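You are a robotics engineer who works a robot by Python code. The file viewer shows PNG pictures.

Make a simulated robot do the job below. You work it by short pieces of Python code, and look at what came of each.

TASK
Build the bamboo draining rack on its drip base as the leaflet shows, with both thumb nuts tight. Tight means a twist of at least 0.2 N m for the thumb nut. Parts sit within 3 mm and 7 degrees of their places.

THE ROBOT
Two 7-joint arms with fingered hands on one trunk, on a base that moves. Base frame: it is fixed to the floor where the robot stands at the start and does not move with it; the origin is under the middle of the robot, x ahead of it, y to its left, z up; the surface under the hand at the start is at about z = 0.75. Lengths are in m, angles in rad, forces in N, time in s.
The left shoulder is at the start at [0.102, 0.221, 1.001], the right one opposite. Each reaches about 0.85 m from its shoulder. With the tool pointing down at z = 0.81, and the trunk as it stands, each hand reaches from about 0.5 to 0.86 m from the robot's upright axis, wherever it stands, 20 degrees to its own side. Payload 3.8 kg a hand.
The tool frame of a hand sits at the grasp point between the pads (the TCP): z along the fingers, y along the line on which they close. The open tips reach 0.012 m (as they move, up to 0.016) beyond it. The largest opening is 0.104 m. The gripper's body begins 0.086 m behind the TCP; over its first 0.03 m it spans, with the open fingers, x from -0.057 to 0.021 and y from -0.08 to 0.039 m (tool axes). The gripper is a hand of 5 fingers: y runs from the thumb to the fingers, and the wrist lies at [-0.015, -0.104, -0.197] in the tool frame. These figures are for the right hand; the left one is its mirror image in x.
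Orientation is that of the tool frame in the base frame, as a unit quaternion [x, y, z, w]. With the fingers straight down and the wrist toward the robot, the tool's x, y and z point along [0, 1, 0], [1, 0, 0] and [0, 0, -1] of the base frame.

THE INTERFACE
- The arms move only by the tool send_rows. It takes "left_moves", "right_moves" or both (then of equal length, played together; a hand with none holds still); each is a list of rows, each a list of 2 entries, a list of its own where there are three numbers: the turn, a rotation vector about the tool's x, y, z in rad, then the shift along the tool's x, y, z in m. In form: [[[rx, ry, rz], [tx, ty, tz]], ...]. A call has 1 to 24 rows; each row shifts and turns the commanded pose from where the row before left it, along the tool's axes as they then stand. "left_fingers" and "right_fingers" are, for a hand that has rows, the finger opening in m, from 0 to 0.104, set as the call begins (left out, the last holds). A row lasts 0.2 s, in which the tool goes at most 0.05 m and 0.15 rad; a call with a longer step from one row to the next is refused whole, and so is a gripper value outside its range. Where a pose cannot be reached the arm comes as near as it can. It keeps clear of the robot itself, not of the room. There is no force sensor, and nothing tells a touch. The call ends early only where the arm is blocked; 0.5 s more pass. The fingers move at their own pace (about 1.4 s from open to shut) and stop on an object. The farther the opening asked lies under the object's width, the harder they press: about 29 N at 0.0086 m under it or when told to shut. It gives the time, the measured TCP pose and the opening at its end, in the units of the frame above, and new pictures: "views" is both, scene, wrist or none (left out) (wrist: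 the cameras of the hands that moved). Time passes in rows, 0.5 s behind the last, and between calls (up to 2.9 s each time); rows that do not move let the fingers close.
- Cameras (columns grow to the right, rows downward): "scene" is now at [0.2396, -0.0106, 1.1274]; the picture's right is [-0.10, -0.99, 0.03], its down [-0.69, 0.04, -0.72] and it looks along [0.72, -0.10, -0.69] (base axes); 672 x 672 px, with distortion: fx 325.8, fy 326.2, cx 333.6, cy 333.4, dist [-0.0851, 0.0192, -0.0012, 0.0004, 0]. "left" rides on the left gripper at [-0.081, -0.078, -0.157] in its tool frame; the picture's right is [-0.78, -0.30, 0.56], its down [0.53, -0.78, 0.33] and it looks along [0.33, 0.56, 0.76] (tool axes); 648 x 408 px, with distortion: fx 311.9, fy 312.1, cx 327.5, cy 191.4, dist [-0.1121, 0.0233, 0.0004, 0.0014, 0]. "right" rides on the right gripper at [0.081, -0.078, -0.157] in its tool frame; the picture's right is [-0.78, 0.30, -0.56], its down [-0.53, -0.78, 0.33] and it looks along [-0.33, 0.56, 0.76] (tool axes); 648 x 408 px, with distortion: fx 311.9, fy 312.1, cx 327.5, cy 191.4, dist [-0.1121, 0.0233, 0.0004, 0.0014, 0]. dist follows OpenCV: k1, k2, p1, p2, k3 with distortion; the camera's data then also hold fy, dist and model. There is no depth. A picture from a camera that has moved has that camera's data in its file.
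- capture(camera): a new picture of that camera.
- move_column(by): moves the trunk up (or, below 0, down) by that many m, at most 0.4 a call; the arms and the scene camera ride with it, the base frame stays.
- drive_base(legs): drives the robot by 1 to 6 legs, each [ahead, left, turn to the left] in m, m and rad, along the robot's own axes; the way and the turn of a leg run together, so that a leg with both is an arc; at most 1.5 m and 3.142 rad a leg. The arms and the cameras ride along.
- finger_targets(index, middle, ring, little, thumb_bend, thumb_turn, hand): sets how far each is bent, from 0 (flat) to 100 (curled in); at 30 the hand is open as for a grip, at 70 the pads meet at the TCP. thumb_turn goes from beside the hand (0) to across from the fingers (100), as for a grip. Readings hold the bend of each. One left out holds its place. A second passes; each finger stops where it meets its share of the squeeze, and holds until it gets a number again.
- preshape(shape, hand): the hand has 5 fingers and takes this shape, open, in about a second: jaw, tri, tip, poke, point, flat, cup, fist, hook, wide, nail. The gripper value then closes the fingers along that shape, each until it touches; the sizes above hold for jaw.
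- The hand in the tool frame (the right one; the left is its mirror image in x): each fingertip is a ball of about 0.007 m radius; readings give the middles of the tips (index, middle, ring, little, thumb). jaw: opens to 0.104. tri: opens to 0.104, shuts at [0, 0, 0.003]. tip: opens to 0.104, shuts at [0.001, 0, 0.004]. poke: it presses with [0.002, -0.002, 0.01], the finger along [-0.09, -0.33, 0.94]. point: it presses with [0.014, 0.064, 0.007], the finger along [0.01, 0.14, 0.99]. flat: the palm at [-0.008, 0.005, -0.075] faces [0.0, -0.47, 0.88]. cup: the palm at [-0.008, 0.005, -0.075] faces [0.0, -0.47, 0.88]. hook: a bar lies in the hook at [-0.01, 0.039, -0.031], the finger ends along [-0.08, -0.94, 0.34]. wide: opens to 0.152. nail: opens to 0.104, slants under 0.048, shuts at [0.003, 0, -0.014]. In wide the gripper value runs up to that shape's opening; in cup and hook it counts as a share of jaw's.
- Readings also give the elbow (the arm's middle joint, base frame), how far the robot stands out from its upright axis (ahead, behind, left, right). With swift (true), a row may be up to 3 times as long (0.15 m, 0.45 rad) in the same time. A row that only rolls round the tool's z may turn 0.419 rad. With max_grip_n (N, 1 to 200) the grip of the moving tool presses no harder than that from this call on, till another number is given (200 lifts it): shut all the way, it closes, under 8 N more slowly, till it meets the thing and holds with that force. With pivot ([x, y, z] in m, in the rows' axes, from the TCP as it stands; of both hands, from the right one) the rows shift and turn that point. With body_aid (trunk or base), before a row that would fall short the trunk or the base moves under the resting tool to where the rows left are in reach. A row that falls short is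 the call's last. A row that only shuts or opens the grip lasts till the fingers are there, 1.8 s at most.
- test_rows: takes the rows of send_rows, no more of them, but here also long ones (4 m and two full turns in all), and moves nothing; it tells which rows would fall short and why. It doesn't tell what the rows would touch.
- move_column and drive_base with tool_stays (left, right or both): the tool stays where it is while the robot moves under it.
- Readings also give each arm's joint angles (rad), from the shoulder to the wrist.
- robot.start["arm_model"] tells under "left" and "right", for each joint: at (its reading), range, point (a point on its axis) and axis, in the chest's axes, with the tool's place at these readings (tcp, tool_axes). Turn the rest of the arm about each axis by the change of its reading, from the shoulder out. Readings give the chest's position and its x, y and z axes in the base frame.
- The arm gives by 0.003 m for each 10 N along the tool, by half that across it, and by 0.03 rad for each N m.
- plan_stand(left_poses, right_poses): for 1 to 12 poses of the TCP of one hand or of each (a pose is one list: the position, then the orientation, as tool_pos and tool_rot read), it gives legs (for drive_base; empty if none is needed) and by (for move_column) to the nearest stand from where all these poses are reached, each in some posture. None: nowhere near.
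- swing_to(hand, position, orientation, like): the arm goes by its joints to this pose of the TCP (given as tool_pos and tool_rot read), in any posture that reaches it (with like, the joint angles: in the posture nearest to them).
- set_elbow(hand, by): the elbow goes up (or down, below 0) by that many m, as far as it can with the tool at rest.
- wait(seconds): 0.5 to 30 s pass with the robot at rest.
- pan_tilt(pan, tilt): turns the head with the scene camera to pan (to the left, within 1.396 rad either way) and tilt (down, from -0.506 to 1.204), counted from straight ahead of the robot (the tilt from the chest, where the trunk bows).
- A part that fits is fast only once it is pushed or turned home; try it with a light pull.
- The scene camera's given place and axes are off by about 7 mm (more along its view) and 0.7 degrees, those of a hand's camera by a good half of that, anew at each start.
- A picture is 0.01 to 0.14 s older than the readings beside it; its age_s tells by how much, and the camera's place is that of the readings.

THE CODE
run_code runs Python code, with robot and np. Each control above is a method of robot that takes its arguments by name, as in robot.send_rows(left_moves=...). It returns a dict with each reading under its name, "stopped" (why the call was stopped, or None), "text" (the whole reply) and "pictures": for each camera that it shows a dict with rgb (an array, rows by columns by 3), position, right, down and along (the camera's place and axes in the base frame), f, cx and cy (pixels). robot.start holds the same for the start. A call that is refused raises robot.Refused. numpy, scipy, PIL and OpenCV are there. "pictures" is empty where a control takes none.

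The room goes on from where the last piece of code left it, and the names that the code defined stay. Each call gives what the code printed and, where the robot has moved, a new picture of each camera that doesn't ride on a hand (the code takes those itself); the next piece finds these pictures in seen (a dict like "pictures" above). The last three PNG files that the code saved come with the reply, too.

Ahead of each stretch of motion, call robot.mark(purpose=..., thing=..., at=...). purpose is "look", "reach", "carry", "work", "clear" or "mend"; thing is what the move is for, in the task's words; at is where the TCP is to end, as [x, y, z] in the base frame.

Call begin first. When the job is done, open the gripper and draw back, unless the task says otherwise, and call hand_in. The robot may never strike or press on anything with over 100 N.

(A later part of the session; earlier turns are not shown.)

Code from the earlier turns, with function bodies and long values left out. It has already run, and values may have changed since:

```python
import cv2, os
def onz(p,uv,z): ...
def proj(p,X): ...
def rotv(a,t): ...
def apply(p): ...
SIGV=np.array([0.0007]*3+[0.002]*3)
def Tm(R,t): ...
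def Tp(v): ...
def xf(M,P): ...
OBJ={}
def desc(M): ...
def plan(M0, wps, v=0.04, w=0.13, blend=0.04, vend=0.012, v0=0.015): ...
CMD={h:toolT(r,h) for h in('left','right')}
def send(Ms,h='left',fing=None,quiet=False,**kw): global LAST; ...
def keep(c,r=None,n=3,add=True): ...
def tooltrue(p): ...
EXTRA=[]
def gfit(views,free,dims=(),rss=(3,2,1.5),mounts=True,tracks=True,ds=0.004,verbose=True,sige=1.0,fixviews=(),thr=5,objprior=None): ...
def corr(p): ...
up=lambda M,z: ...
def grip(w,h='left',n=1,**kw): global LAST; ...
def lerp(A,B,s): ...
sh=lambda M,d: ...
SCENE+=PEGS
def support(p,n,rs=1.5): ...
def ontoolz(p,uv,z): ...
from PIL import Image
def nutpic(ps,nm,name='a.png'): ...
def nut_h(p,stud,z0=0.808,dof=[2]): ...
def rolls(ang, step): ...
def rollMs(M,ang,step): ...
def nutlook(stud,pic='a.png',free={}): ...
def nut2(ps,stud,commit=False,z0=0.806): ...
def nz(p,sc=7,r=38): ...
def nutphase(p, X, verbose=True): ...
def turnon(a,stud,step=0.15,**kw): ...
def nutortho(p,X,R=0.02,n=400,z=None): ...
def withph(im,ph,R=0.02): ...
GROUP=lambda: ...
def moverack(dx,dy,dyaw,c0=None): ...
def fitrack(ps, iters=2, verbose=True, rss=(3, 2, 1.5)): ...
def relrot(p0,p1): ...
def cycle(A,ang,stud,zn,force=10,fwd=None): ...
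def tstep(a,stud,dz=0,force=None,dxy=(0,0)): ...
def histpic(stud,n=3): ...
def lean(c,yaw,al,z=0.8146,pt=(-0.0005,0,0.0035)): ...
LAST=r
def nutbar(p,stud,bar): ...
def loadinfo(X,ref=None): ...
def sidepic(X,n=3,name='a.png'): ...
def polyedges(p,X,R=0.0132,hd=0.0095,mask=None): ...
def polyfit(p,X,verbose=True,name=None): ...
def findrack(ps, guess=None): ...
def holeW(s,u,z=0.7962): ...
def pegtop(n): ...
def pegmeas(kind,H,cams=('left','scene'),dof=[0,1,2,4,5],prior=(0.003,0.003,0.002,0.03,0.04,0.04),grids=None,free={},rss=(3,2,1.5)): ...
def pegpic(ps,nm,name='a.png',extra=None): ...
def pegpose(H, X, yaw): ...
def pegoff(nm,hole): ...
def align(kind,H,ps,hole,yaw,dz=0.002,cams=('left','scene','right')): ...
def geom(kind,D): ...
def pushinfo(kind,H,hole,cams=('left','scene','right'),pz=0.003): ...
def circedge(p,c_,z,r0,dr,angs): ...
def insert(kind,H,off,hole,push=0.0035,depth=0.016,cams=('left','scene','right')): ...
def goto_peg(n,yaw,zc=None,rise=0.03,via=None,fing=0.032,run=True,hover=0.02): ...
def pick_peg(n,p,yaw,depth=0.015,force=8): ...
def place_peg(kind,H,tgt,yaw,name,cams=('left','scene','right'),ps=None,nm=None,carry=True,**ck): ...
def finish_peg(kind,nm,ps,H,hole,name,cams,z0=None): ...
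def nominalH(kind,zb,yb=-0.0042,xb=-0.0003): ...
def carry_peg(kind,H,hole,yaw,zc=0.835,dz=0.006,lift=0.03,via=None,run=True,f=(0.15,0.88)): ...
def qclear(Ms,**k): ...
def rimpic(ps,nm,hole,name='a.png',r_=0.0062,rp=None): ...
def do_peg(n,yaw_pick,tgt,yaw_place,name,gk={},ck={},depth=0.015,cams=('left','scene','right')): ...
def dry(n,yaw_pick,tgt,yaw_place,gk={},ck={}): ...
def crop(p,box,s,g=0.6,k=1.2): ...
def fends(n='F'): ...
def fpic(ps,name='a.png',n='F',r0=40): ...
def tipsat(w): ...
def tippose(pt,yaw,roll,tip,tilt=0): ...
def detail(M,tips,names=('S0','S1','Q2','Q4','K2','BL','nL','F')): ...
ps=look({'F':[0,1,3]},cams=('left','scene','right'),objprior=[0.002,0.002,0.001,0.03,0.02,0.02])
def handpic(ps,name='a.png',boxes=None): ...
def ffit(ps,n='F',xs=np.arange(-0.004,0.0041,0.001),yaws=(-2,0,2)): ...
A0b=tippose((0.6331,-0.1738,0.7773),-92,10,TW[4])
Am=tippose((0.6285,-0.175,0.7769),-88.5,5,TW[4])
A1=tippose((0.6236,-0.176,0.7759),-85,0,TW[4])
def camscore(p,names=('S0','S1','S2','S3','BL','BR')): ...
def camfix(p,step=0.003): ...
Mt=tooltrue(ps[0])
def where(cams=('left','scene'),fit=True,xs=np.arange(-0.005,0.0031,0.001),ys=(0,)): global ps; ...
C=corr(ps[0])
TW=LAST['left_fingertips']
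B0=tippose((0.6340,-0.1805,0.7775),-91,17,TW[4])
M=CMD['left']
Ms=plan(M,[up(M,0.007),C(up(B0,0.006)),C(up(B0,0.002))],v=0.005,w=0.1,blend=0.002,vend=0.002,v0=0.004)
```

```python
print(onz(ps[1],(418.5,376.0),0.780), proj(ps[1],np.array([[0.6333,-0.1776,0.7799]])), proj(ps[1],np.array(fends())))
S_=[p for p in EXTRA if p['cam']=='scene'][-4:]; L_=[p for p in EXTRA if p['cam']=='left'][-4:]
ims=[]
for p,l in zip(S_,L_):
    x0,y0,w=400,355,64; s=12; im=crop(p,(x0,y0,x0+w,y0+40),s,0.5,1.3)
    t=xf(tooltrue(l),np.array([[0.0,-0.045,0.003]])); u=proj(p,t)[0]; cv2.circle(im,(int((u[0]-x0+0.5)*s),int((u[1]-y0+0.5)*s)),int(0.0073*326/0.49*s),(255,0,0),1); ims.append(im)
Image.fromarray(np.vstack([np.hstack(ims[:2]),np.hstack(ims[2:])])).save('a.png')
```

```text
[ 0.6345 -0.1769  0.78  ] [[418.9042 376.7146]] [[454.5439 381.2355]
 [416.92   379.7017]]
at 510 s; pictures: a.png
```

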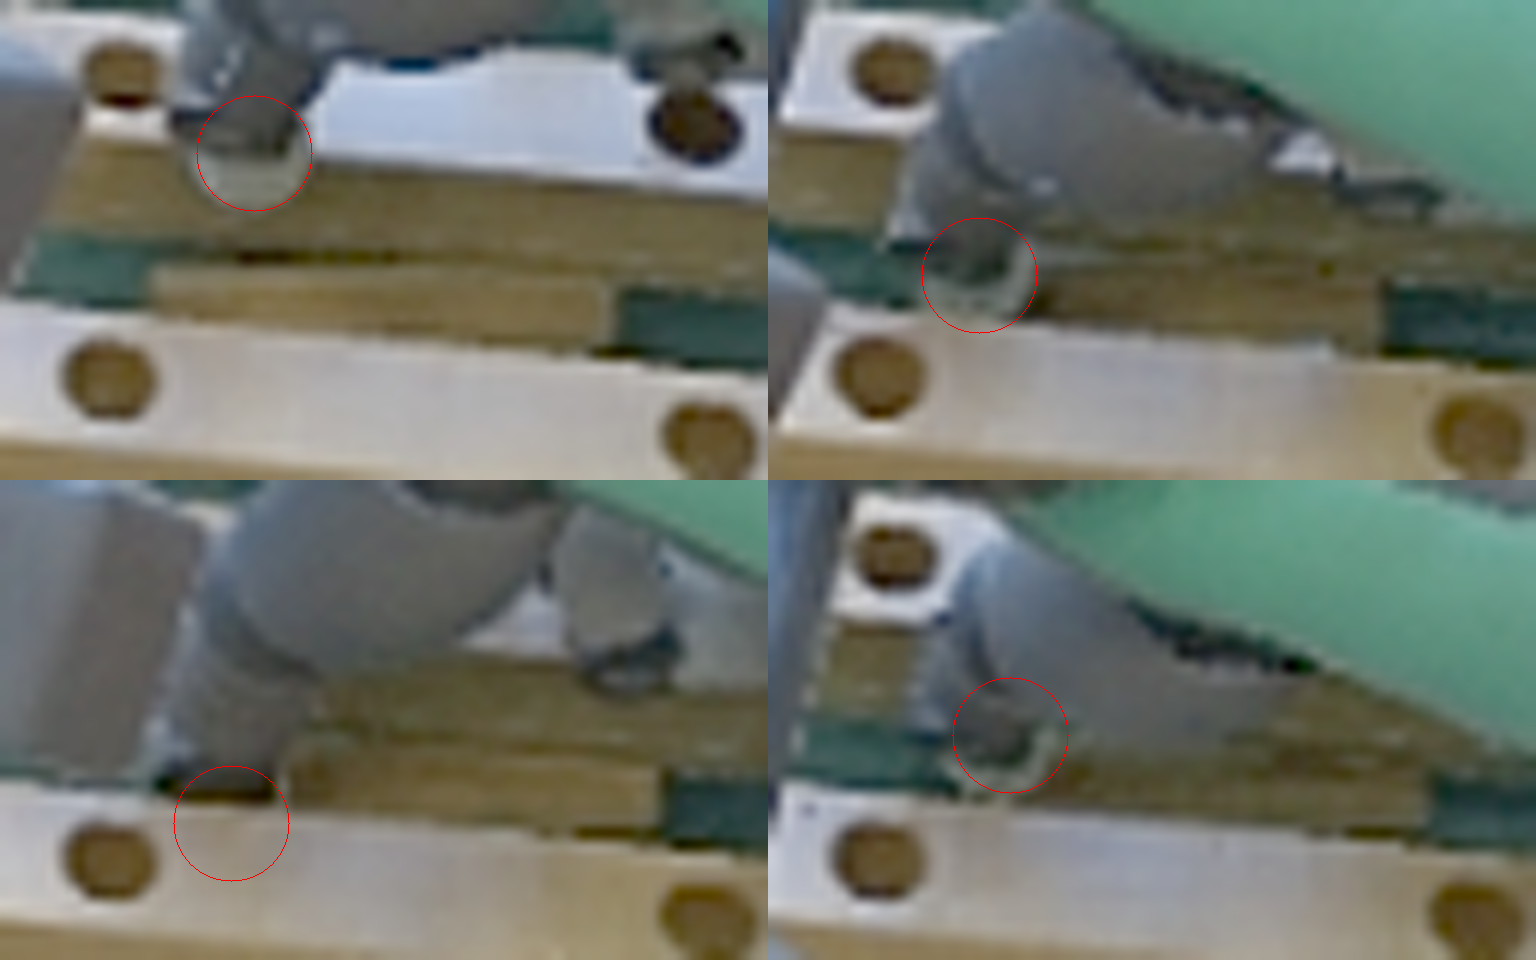

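```python
C=corr(ps[0]); TH=(0.0,-0.045,0.003); print(np.round(xf(tooltrue(ps[0]),np.array([TH])),4))
M=CMD['left']
P0=sh(M,[0.0002,-0.0065,0.0003]); P1=sh(P0,[0,0,-0.0030])
def tipmove(M,d,dyaw,droll):
    t=xf(M,np.array([TH]))[0]; R=rotv([0,0,1],np.radians(dyaw))@M[:3,:3]@rotv([0,1,0],np.radians(droll)); return Tm(R,t+np.array(d)-R@np.array(TH))
P2=tipmove(P1,[-0.0045,-0.0004,-0.0001],2.5,-11)
Ms=[lerp(M,P0,0.5),P0,lerp(P0,P1,0.5),P1,P1]+[lerp(P1,P2,s) for s in(0.15,0.35,0.55,0.8,1.0)]
send(Ms); where()
```

```text
[[ 0.6355 -0.1789  0.7795]]
["left joints allow a turn about the tool's z of: [0.0, 0.0]"]
t 512.2 stopped None | p [ 0.634  -0.2271  0.7829] yaw -88.49 pitch 0.26 roll 6.20 | dev mm [0.9 1.  3.1] rot mrad [-0.5 -3.8 -0.4] | w 0.0779 elbow [0.5816, 0.1596, 1.142] q [1.904, 0.674, -2.169, 1.925, 1.34, -0.422, 0.082]
  score 0.79 [ 0.3 -1.7 -0.3  2.9 -1.2  0.3]
  -> 0.79 [ 0.3 -1.7 -0.3  2.9 -1.2  0.3]
  tool p [ 0.6324 -0.2298  0.7821] yaw -88.65 pitch 0.02 roll 6.07 tips [0.0003, 0.0438, 0.0038] [0.0021, -0.0453, 0.0047] world index [ 0.6341 -0.2735  0.7783] thumb [ 0.6339 -0.1844  0.7777]
  peg ends [[0.6396, -0.2368, 0.7658], [0.6371, -0.1753, 0.7658]] skew 2.4 [(0.5, 18), (1.0, 8)]
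at 512 s; pictures: scene, b.png
```

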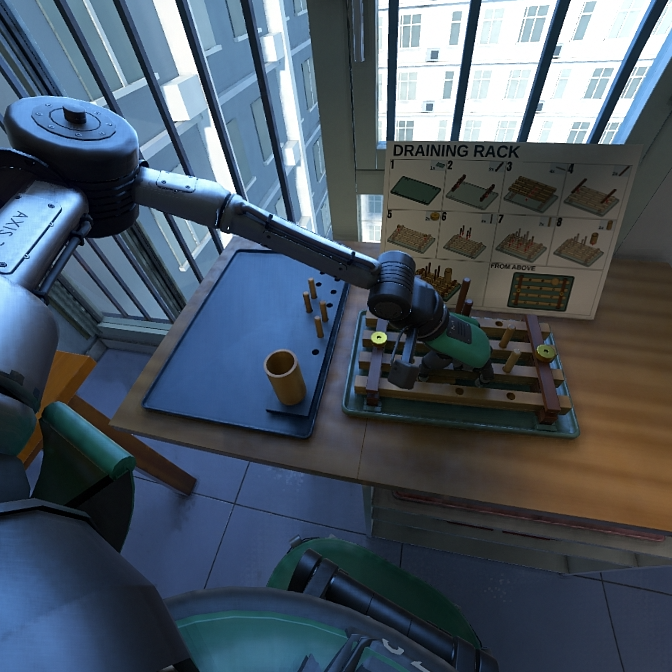

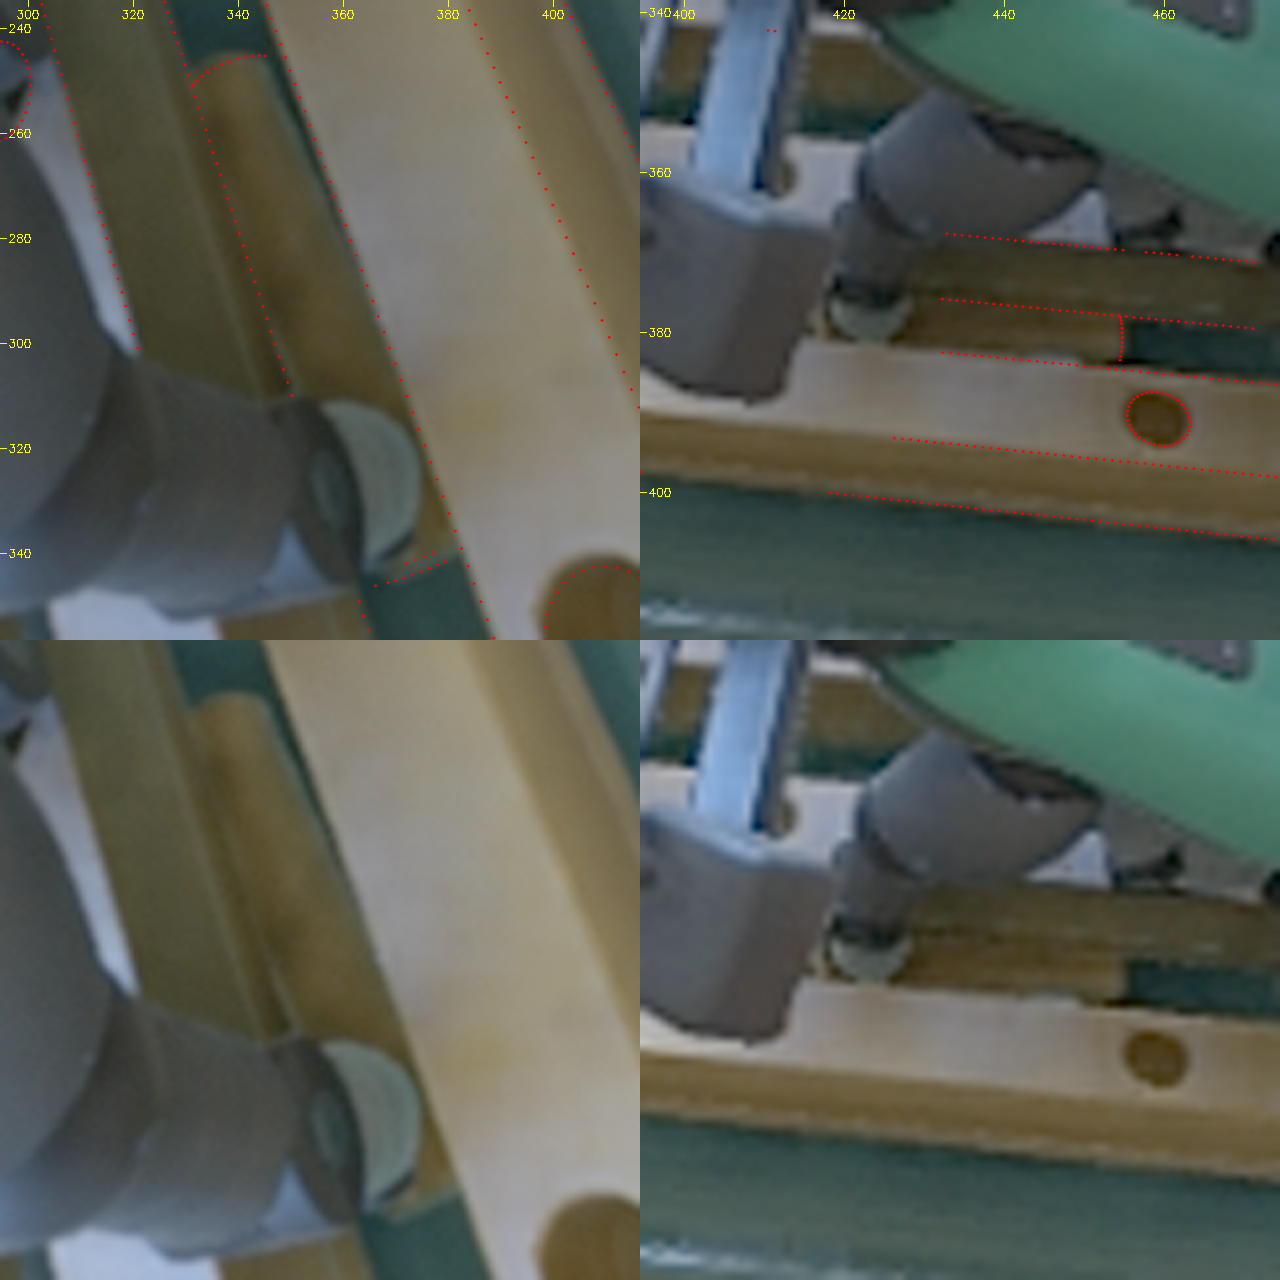

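```python
M=CMD['left']; P2=tipmove(M,[-0.0058,-0.0004,0.0001],3.2,-6)
send([lerp(M,P2,s) for s in(0.15,0.35,0.55,0.8,1.0)])
OBJ['F'][1]=np.array([0.6405,-0.2367,0.7658,np.radians(6.3),0,-np.pi/2]); where(xs=np.arange(-0.007,0.002,0.001))
```

```text
["left joints allow a turn about the tool's z of: [0.0, 0.0]"]
t 513.9 stopped None | p [ 0.6304 -0.2281  0.7796] yaw -85.07 pitch 0.24 roll -0.22 | dev mm [ 0.3  0.2 -0.3] rot mrad [-1.3  3.4  3.5] | w 0.0762 elbow [0.5827, 0.1602, 1.1364] q [1.878, 0.681, -2.145, 1.885, 1.529, -0.431, -0.009]
  score 0.78 [ 1.6 -1.9 -0.1  2.1 -0.8  0.2]
  -> 0.78 [ 1.6 -1.9 -0.1  2.1 -0.8  0.2]
  tool p [ 0.6289 -0.2299  0.7799] yaw -85.14 pitch 0.06 roll -0.17 tips [0.0003, 0.0438, 0.0038] [-0.0012, -0.0452, 0.003] world index [ 0.6329 -0.2735  0.7761] thumb [ 0.6238 -0.185   0.777 ]
  peg ends [[0.6412, -0.2367, 0.7658], [0.6343, -0.1756, 0.7658]] skew 6.4 [(0.83, 30), (0.88, 8)]
at 514 s; pictures: scene, b.png
```

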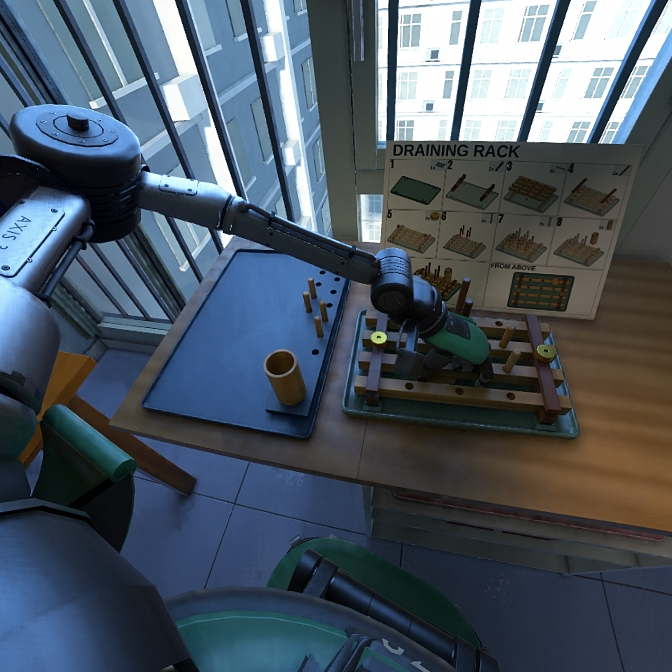

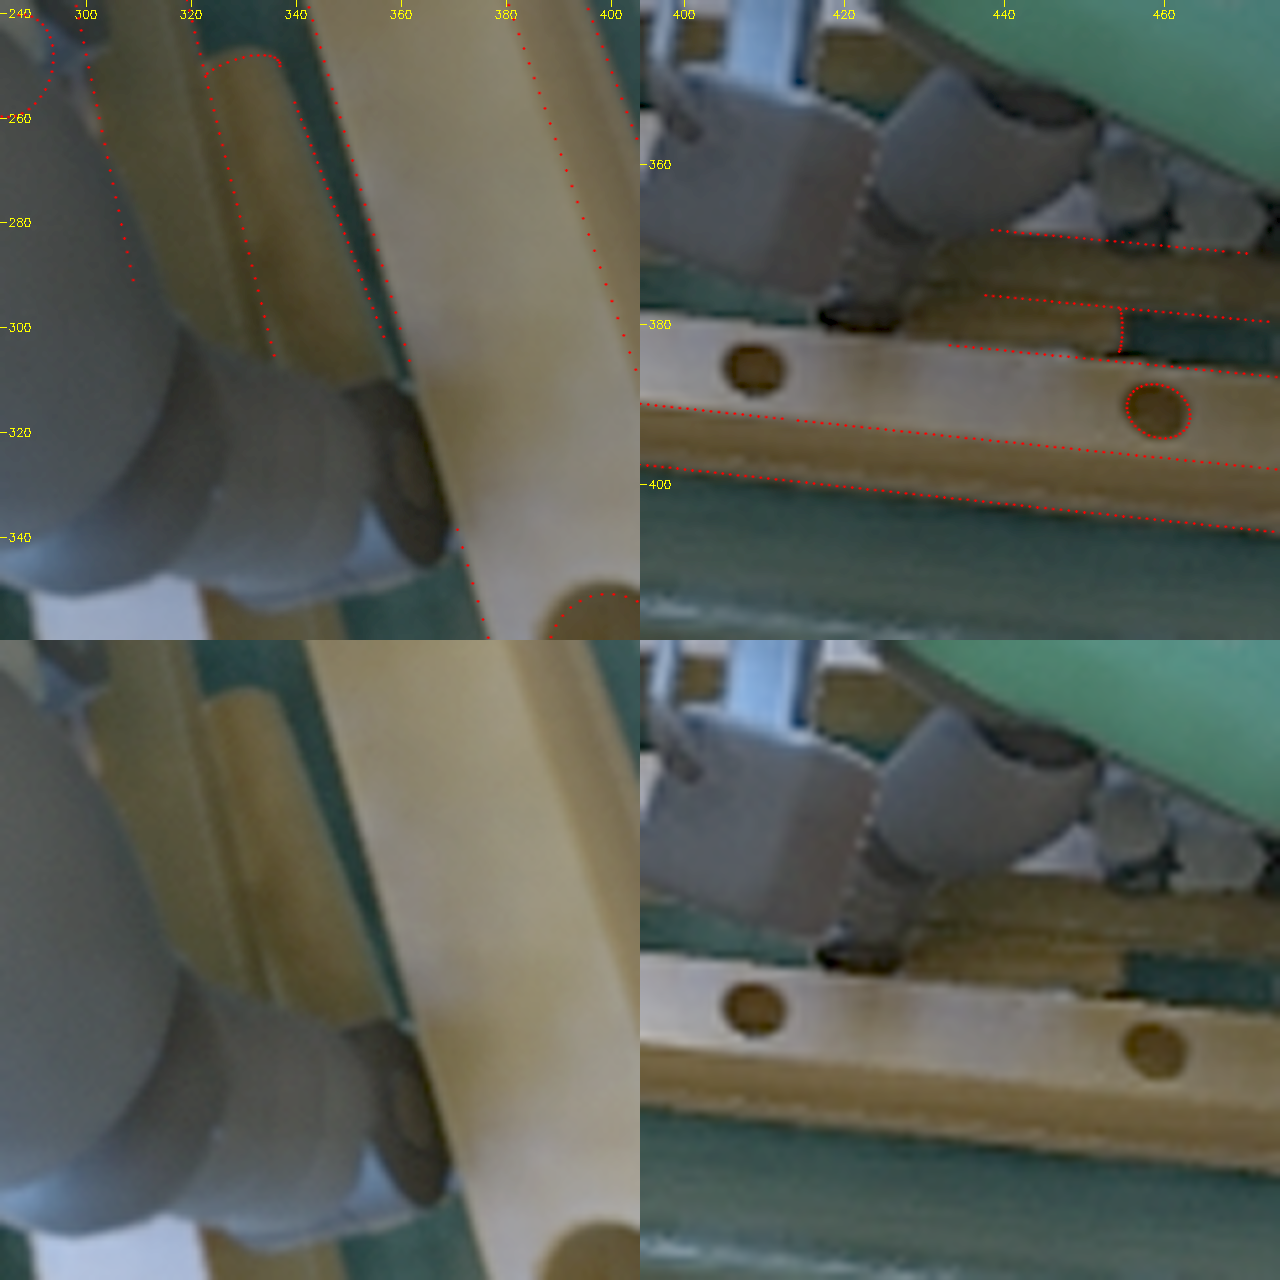

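```python
L_=[p for p in EXTRA if p['cam']=='left'][-6:]
ims=[]
for p in L_:
    im=crop(p,(320,290,400,360),8,0.45,1.3)
    for k in range(0,640,80): cv2.line(im,(k,0),(k,560),(255,255,0),1)
    for k in range(0,560,80): cv2.line(im,(0,k),(640,k),(255,255,0),1)
    ims.append(im); print(p['r']['left_fingertips'][4],p['r']['left_bend'],np.round(tooltrue(p)[:3,3],4),np.round(p['cmd'][:3,3],4),np.round(p['r']['left_tool_pos'],4))
Image.fromarray(np.vstack([np.hstack(ims[:3]),np.hstack(ims[3:])])).save('a.png')
```

```text
[0.0005, -0.0452, 0.0025] [41.0, 93.0, 95.0, 96.0, 41.0, 100.0] [ 0.6318 -0.2225  0.8098] [ 0.632  -0.2212  0.8092] [ 0.6344 -0.2218  0.8104]
[0.0001, -0.046, 0.0035] [41.0, 93.0, 95.0, 96.0, 41.0, 100.0] [ 0.6299 -0.2198  0.7808] [ 0.6315 -0.2193  0.7792] [ 0.6304 -0.2199  0.7817]
[-0.0014, -0.0425, 0.0034] [41.0, 93.0, 95.0, 96.0, 42.0, 99.0] [ 0.6278 -0.2232  0.7785] [ 0.6291 -0.2213  0.7779] [ 0.6305 -0.2216  0.7779]
[-0.002, -0.0462, 0.0021] [41.0, 93.0, 95.0, 96.0, 43.0, 99.0] [ 0.6338 -0.2239  0.7827] [ 0.6349 -0.2212  0.7825] [ 0.635  -0.2223  0.783 ]
[0.0021, -0.0453, 0.0047] [41.0, 93.0, 95.0, 96.0, 39.0, 100.0] [ 0.6324 -0.2298  0.7821] [ 0.6331 -0.2281  0.7798] [ 0.634  -0.2271  0.7829]
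[-0.0012, -0.0452, 0.003] [41.0, 93.0, 95.0, 96.0, 40.0, 99.0] [ 0.6289 -0.2299  0.7799] [ 0.6301 -0.2283  0.7799] [ 0.6304 -0.2281  0.7796]
at 514 s; pictures: a.png
```

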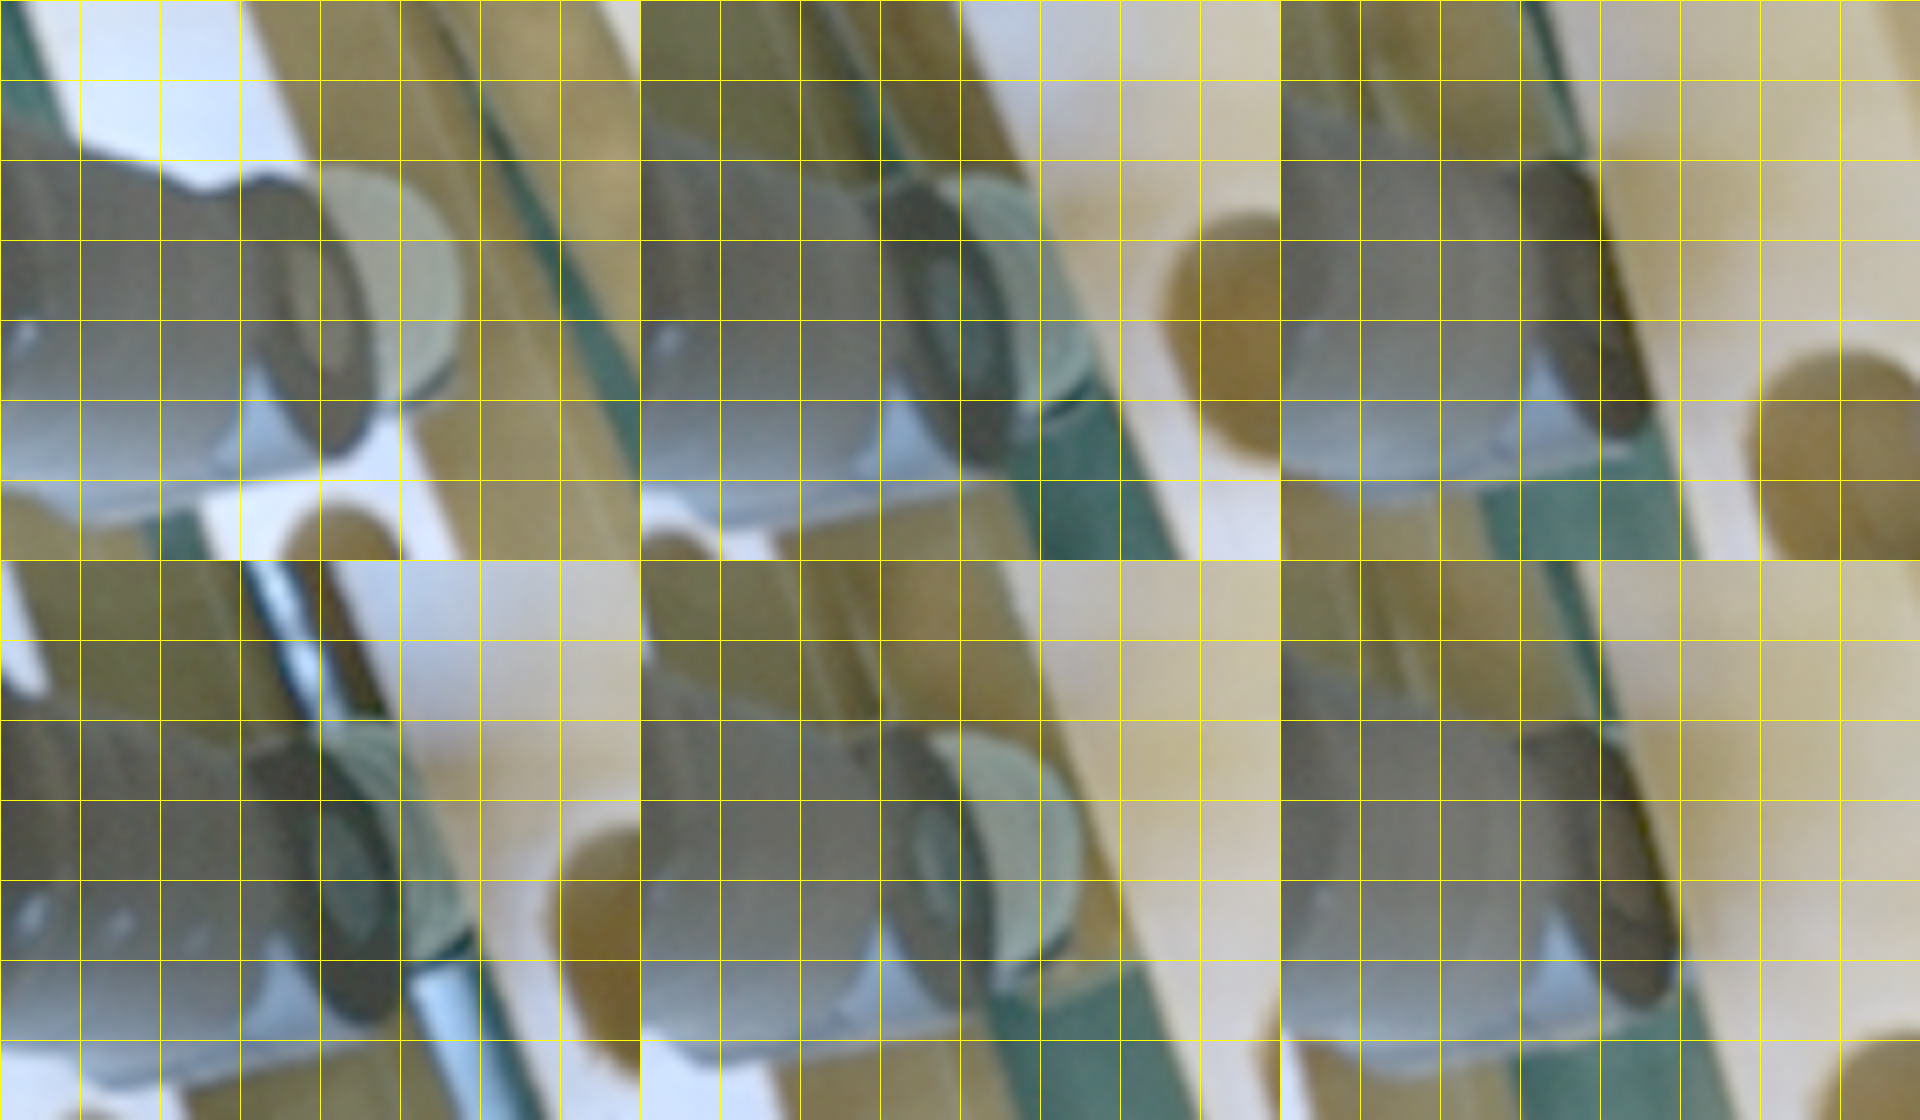

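```python
C=corr(ps[0]); TN=[[0.0003,0.0438,0.0038]]+LAST['left_fingertips'][1:4]+[[0.0,-0.045,0.003]]
G=tippose((0.6332,-0.2072,0.7683),-88,8,(0,0,0.0035)); detail(G,TN); print(np.round(xf(G,np.array(TN))[[0,4]],4))
M=CMD['left']; Mt=tooltrue(ps[0])
W1=sh(Mt,[0.0005,0.012,0.003]); W2=sh(up(G,0.009),[-0.001,0,0]); detail(W1,TN); detail(W2,TN)
Ms=plan(M,[C(W1),C(W2),C(sh(G,[0,0,-0.0008]))],v=0.008,w=0.07,blend=0.003,vend=0.002,v0=0.004); print(len(Ms))
robot.mark(purpose='mend',thing='short peg',at=[float(v) for v in G[:3,3]])
send(Ms); where(xs=(-0.001,0,0.001)); handpic(ps,'a.png')
```

```text
p [ 0.6327 -0.2072  0.7718] yaw -88.00 pitch 0.00 roll 8.00 | S0/f0 8.1, S0/th 2.6, S1/f0 0.3, S1/f2 7.3, S1/th 2.5, F/f0 7.4, F/th 7.0
[[ 0.6351 -0.251   0.768 ]
 [ 0.6316 -0.1622  0.7688]]
    p [ 0.6294 -0.2179  0.7829] yaw -85.16 pitch 0.05 roll -0.17 | S0/f0 11.1, S0/th 1.9, S1/f0 0.6, S1/th 6.6, Q2/f3 9.6, Q2/palm 11.0, F/th 4.2
    p [ 0.6317 -0.2072  0.7808] yaw -88.00 pitch 0.00 roll 8.00 | S0/f0 8.6, S0/th 3.8, S1/f0 0.8, S1/th 3.4, F/f0 9.5, F/th 8.5
6
["left joints allow a turn about the tool's z of: [0.0, -2.793]"]
t 515.6 stopped None | p [ 0.6346 -0.2058  0.7711] yaw -88.04 pitch 0.09 roll 8.03 | dev mm [ 0.7 -0.2  0.1] rot mrad [-3.   1.6  1.3] | w 0.0756 elbow [0.5743, 0.185, 1.126] q [1.848, 0.768, -2.14, 1.979, 1.199, -0.447, 0.113]
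  score 0.75 [ 1.  -2.3  0.2  3.1 -0.5  1.6]
  -> 0.75 [ 1.  -2.3  0.2  3.1 -0.5  1.6]
  tool p [ 0.6325 -0.2067  0.7727] yaw -88.22 pitch -0.07 roll 8.07 tips [0.0003, 0.0438, 0.0038] [0.0, -0.0456, 0.0031] world index [ 0.6347 -0.2505  0.769 ] thumb [ 0.6315 -0.1611  0.7696]
  peg ends [[0.6413, -0.2373, 0.7658], [0.6367, -0.1759, 0.7658]] skew 4.3 [(0.88, 25), (0.62, 29)]
at 516 s; pictures: scene, b.png, a.png
```

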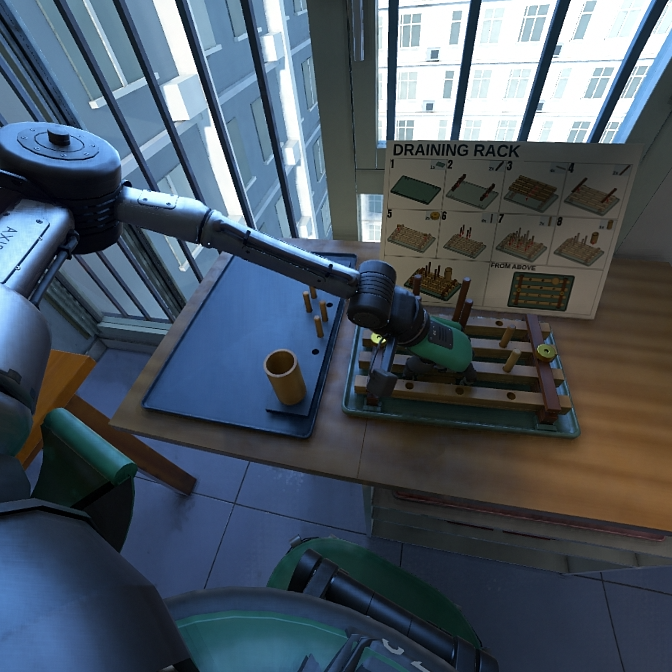

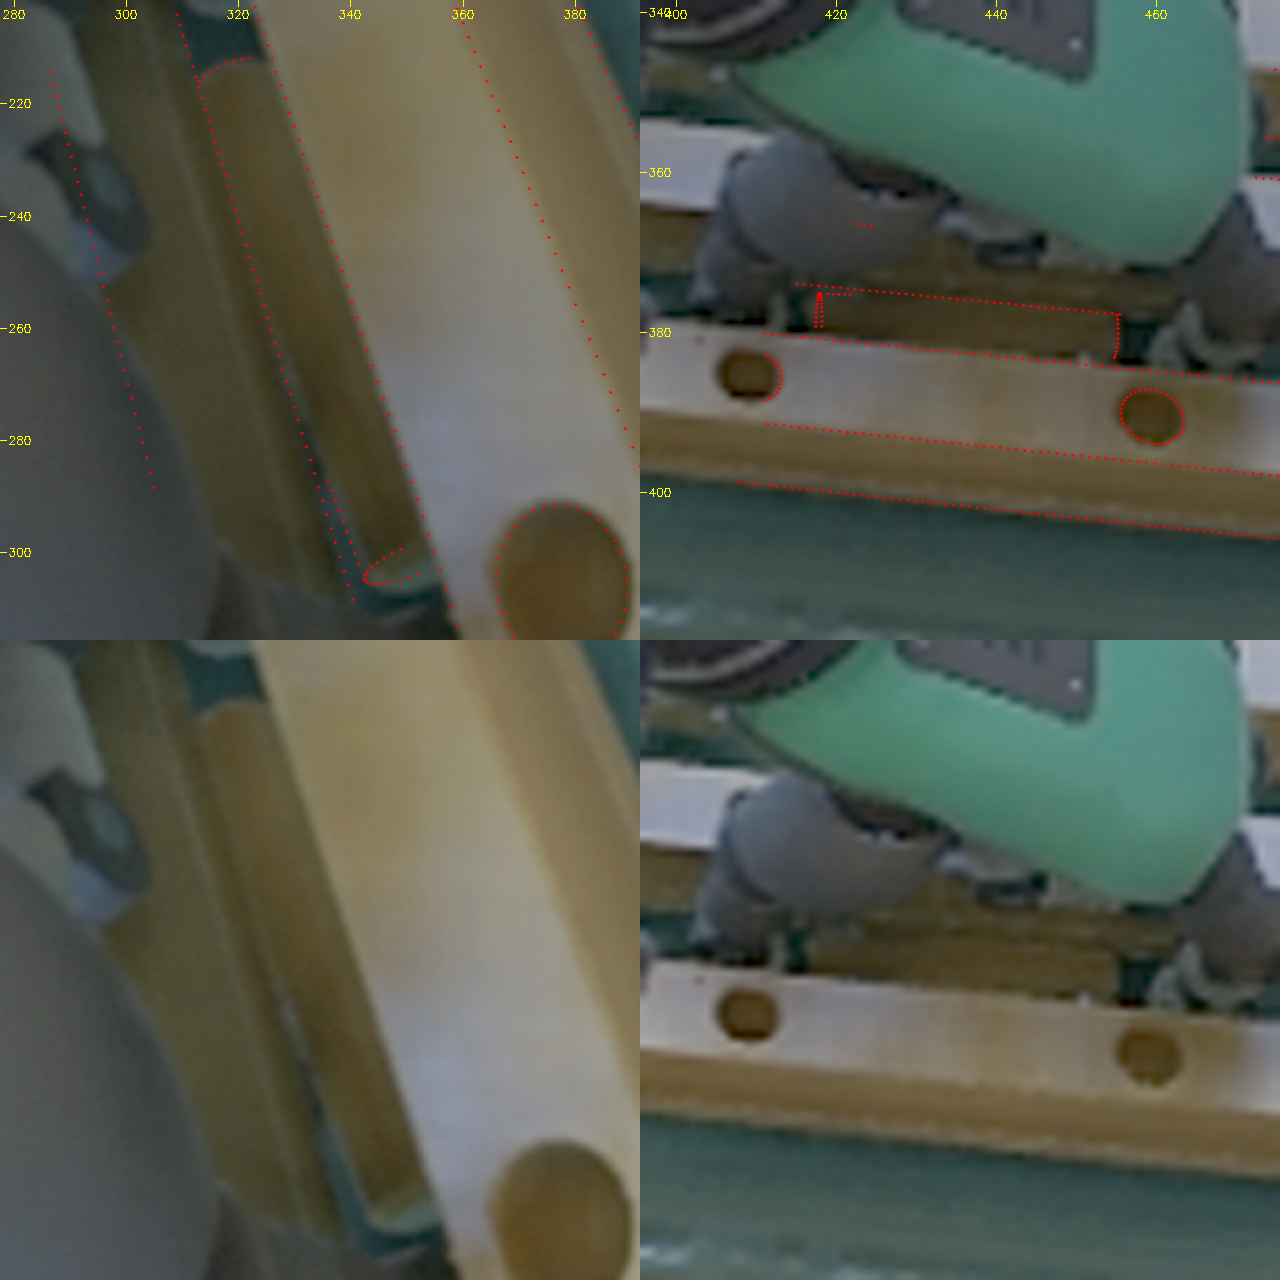

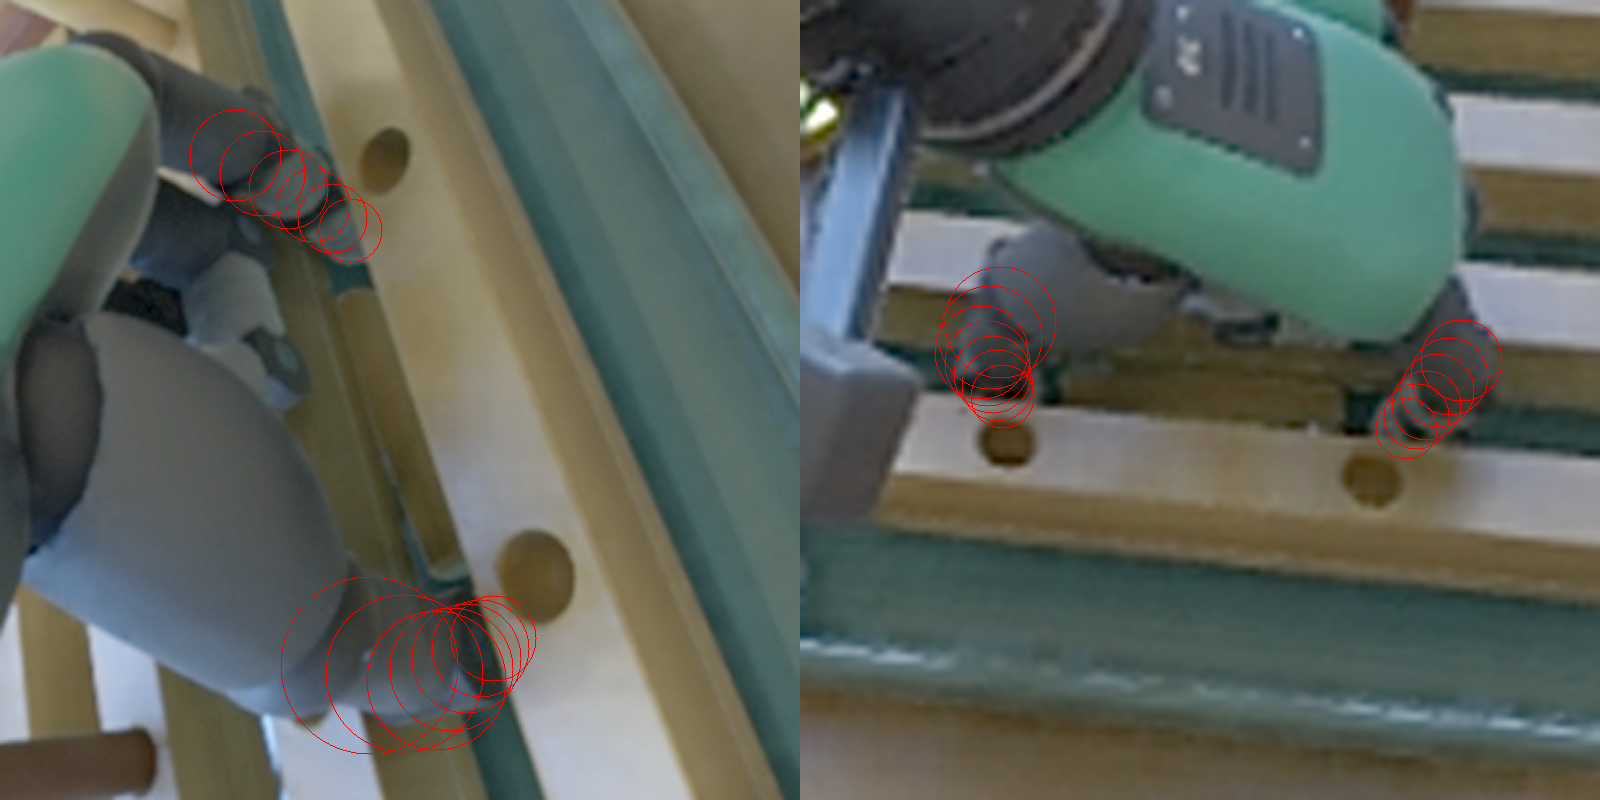

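```python
M=CMD['left']; G2=sh(Tm(rotv([0,0,1],np.radians(-1.2))@M[:3,:3],M[:3,3]),[0.0015,-0.0004,-0.0012])
send([lerp(M,G2,0.5),G2,G2],quiet=True)
grip(0.0,max_grip_n=6); where(xs=(-0.002,-0.001,0,0.001,0.002),ys=(-0.003,-0.0015,0,0.0015,0.003)); handpic(ps,'a.png')
```

```text
["left joints allow a turn about the tool's z of: [0.0, 0.0]"]
t 517.7 stopped None | p [ 0.6352 -0.2059  0.7725] yaw -88.86 pitch -0.20 roll 8.14 | dev mm [-0.2  0.1  2.7] rot mrad [-7.9 -0.3  7.8] | w 0.0608 elbow [0.5743, 0.185, 1.126] q [1.852, 0.768, -2.147, 1.972, 1.229, -0.431, 0.075]
[[-0.0002, 0.036, 0.0038], [0.0082, -0.003, -0.0477], [0.0248, -0.0075, -0.0565], [0.0361, -0.0082, -0.062], [0.0001, -0.0384, 0.0031]]
  score 0.76 [ 1.2 -1.5 -0.9  3.2 -1.4  1.1]
  -> 0.78 [ 1.2 -1.5 -0.9  2.6 -1.3  1.1]
  tool p [ 0.6335 -0.2068  0.7723] yaw -89.10 pitch -0.40 roll 8.13 tips [-0.0002, 0.036, 0.0038] [0.0001, -0.0384, 0.0031] world index [ 0.6344 -0.2428  0.7688] thumb [ 0.6334 -0.1684  0.769 ]
  peg ends [[0.6431, -0.2387, 0.7658], [0.6357, -0.1776, 0.7658]] skew 6.8 [(0.0, 11), (0.62, 21)]
at 518 s; pictures: scene, b.png, a.png
```

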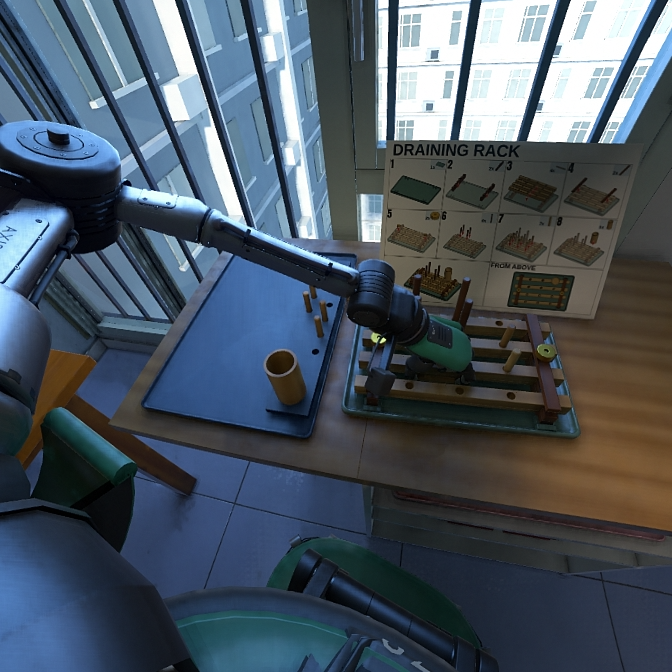

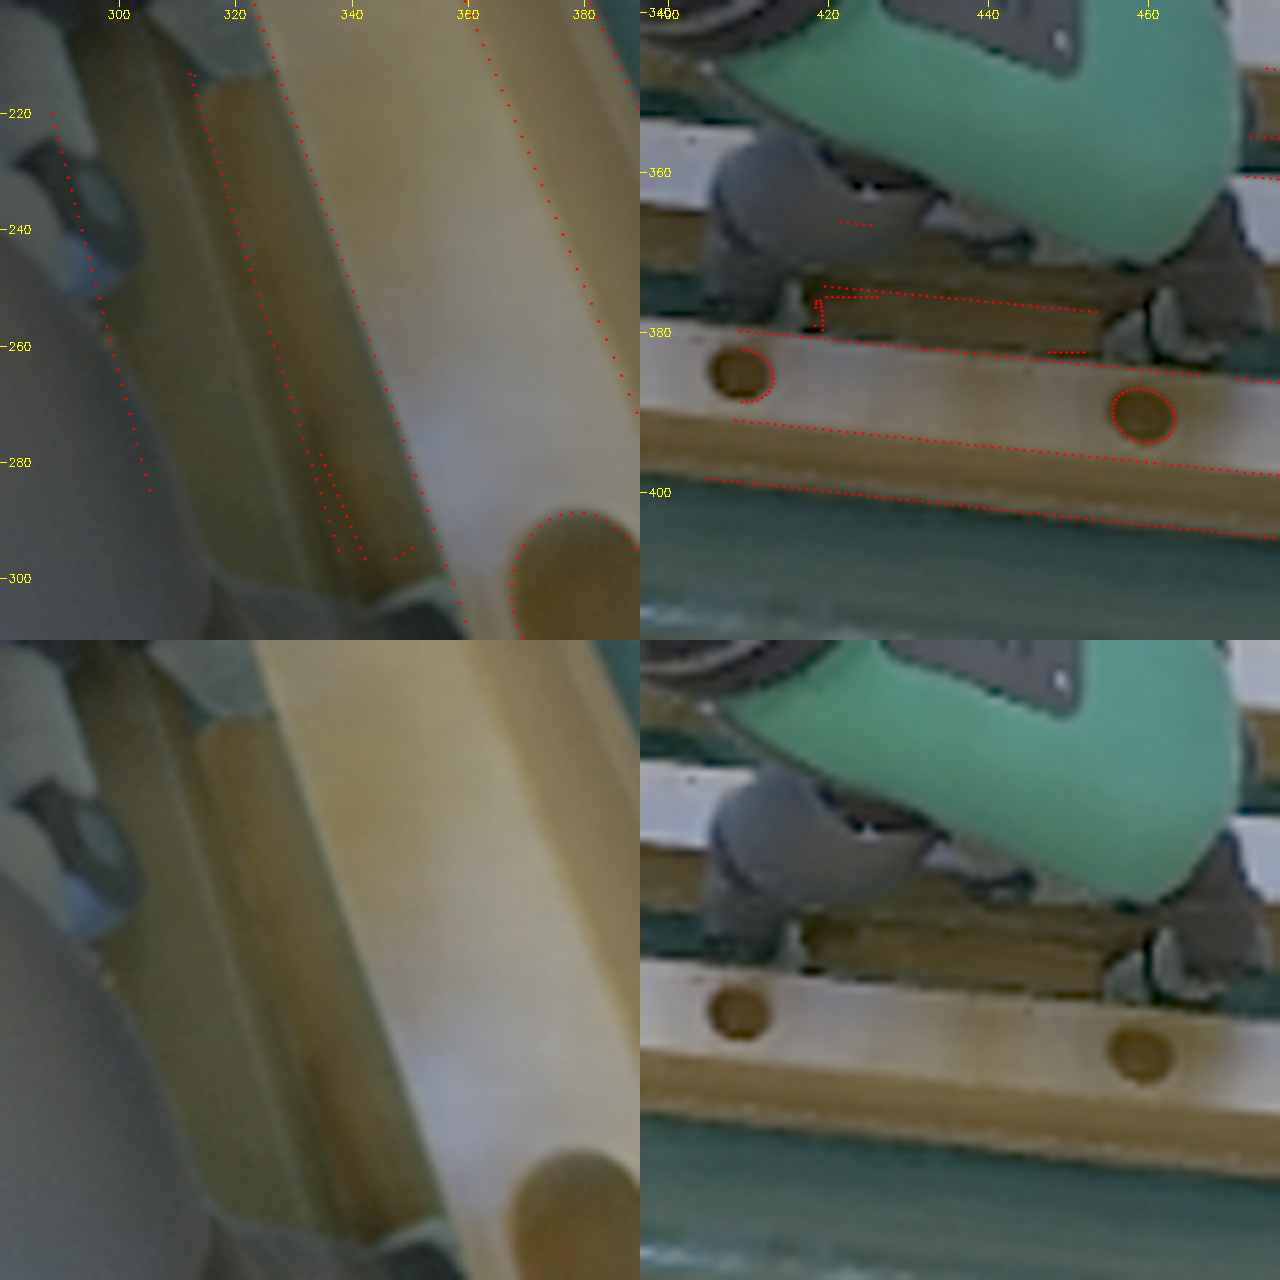

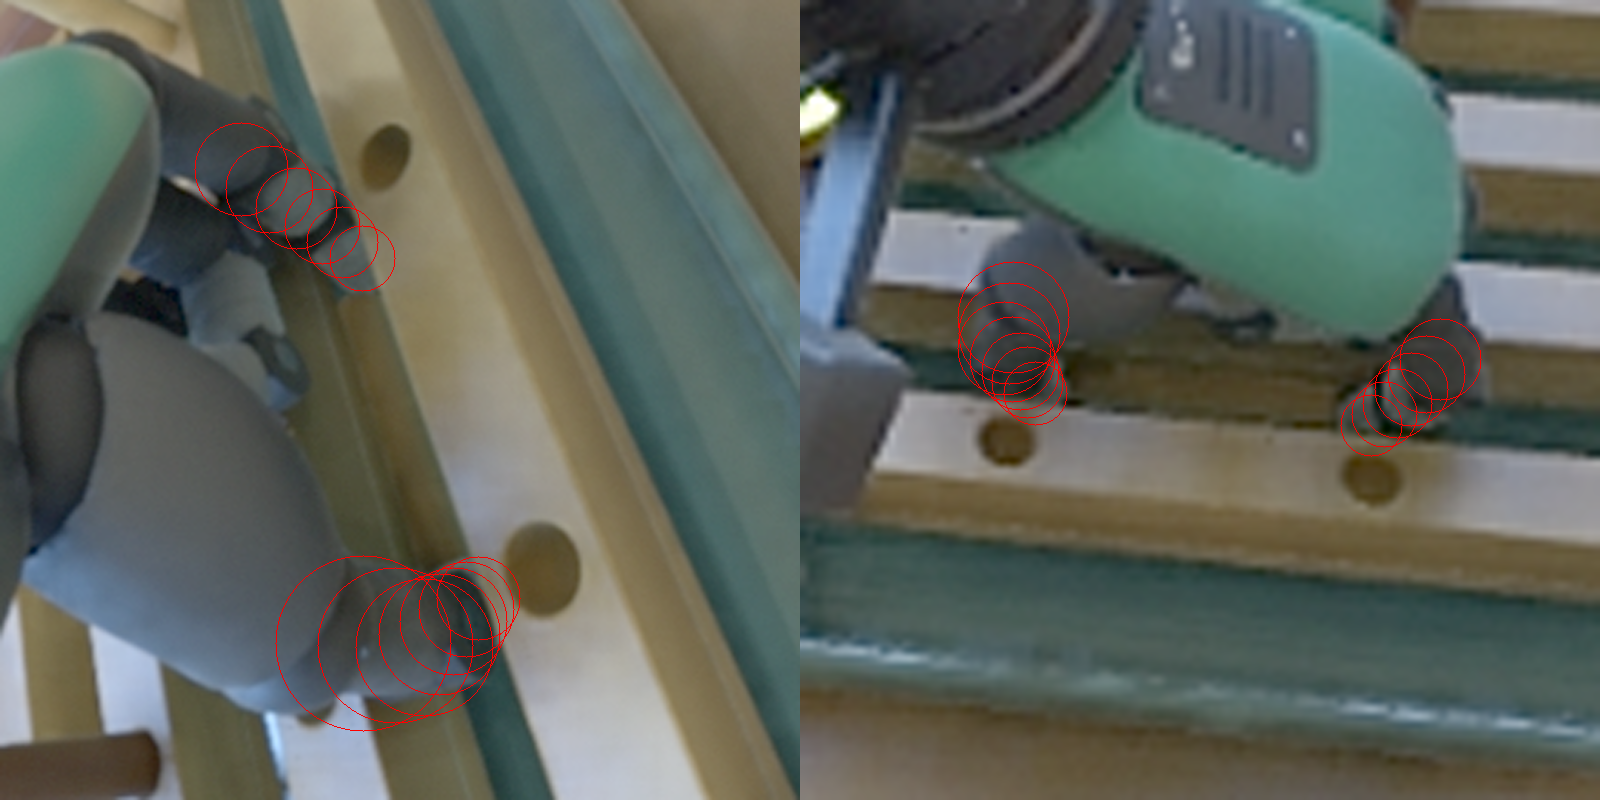

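```python
M=CMD['left']; G3=sh(M@Tm(rotv([0,1,0],np.radians(-2)),[0,0,0]),[-0.0068,0,0.0018])
send([lerp(M,G3,s) for s in(0.15,0.35,0.6,0.85,1.0)])
OBJ['F'][1]=np.array([0.636,-0.2365,0.7658,np.radians(3),0,-np.pi/2]); where(xs=np.arange(-0.004,0.0071,0.001)); handpic(ps,'a.png')
```

```text
["left joints allow a turn about the tool's z of: [0.0, 0.0]"]
t 519.2 stopped None | p [ 0.6297 -0.2061  0.7722] yaw -89.19 pitch 0.07 roll 6.07 | dev mm [ 1.1 -0.1  0.6] rot mrad [-3.3  1.   2.1] | w 0.0269 elbow [0.5738, 0.1842, 1.1293] q [1.861, 0.764, -2.152, 1.972, 1.307, -0.431, 0.024]
  score 0.76 [ 1.1 -1.2 -0.3  5.1 -0.9  1.4]
  -> 0.79 [ 1.  -1.3 -0.6  3.2 -1.3  1.5]
  tool p [ 0.627  -0.2067  0.7724] yaw -89.30 pitch -0.14 roll 6.07 tips [-0.0004, 0.0126, 0.0017] [-0.0007, -0.0181, 0.0026] world index [ 0.627  -0.2193  0.7707] thumb [ 0.6264 -0.1886  0.7697]
  peg ends [[0.6317, -0.2365, 0.7658], [0.6308, -0.175, 0.7658]] skew 0.8 [(1.0, 10), (1.0, 11)]
at 519 s; pictures: scene, b.png, a.png
```

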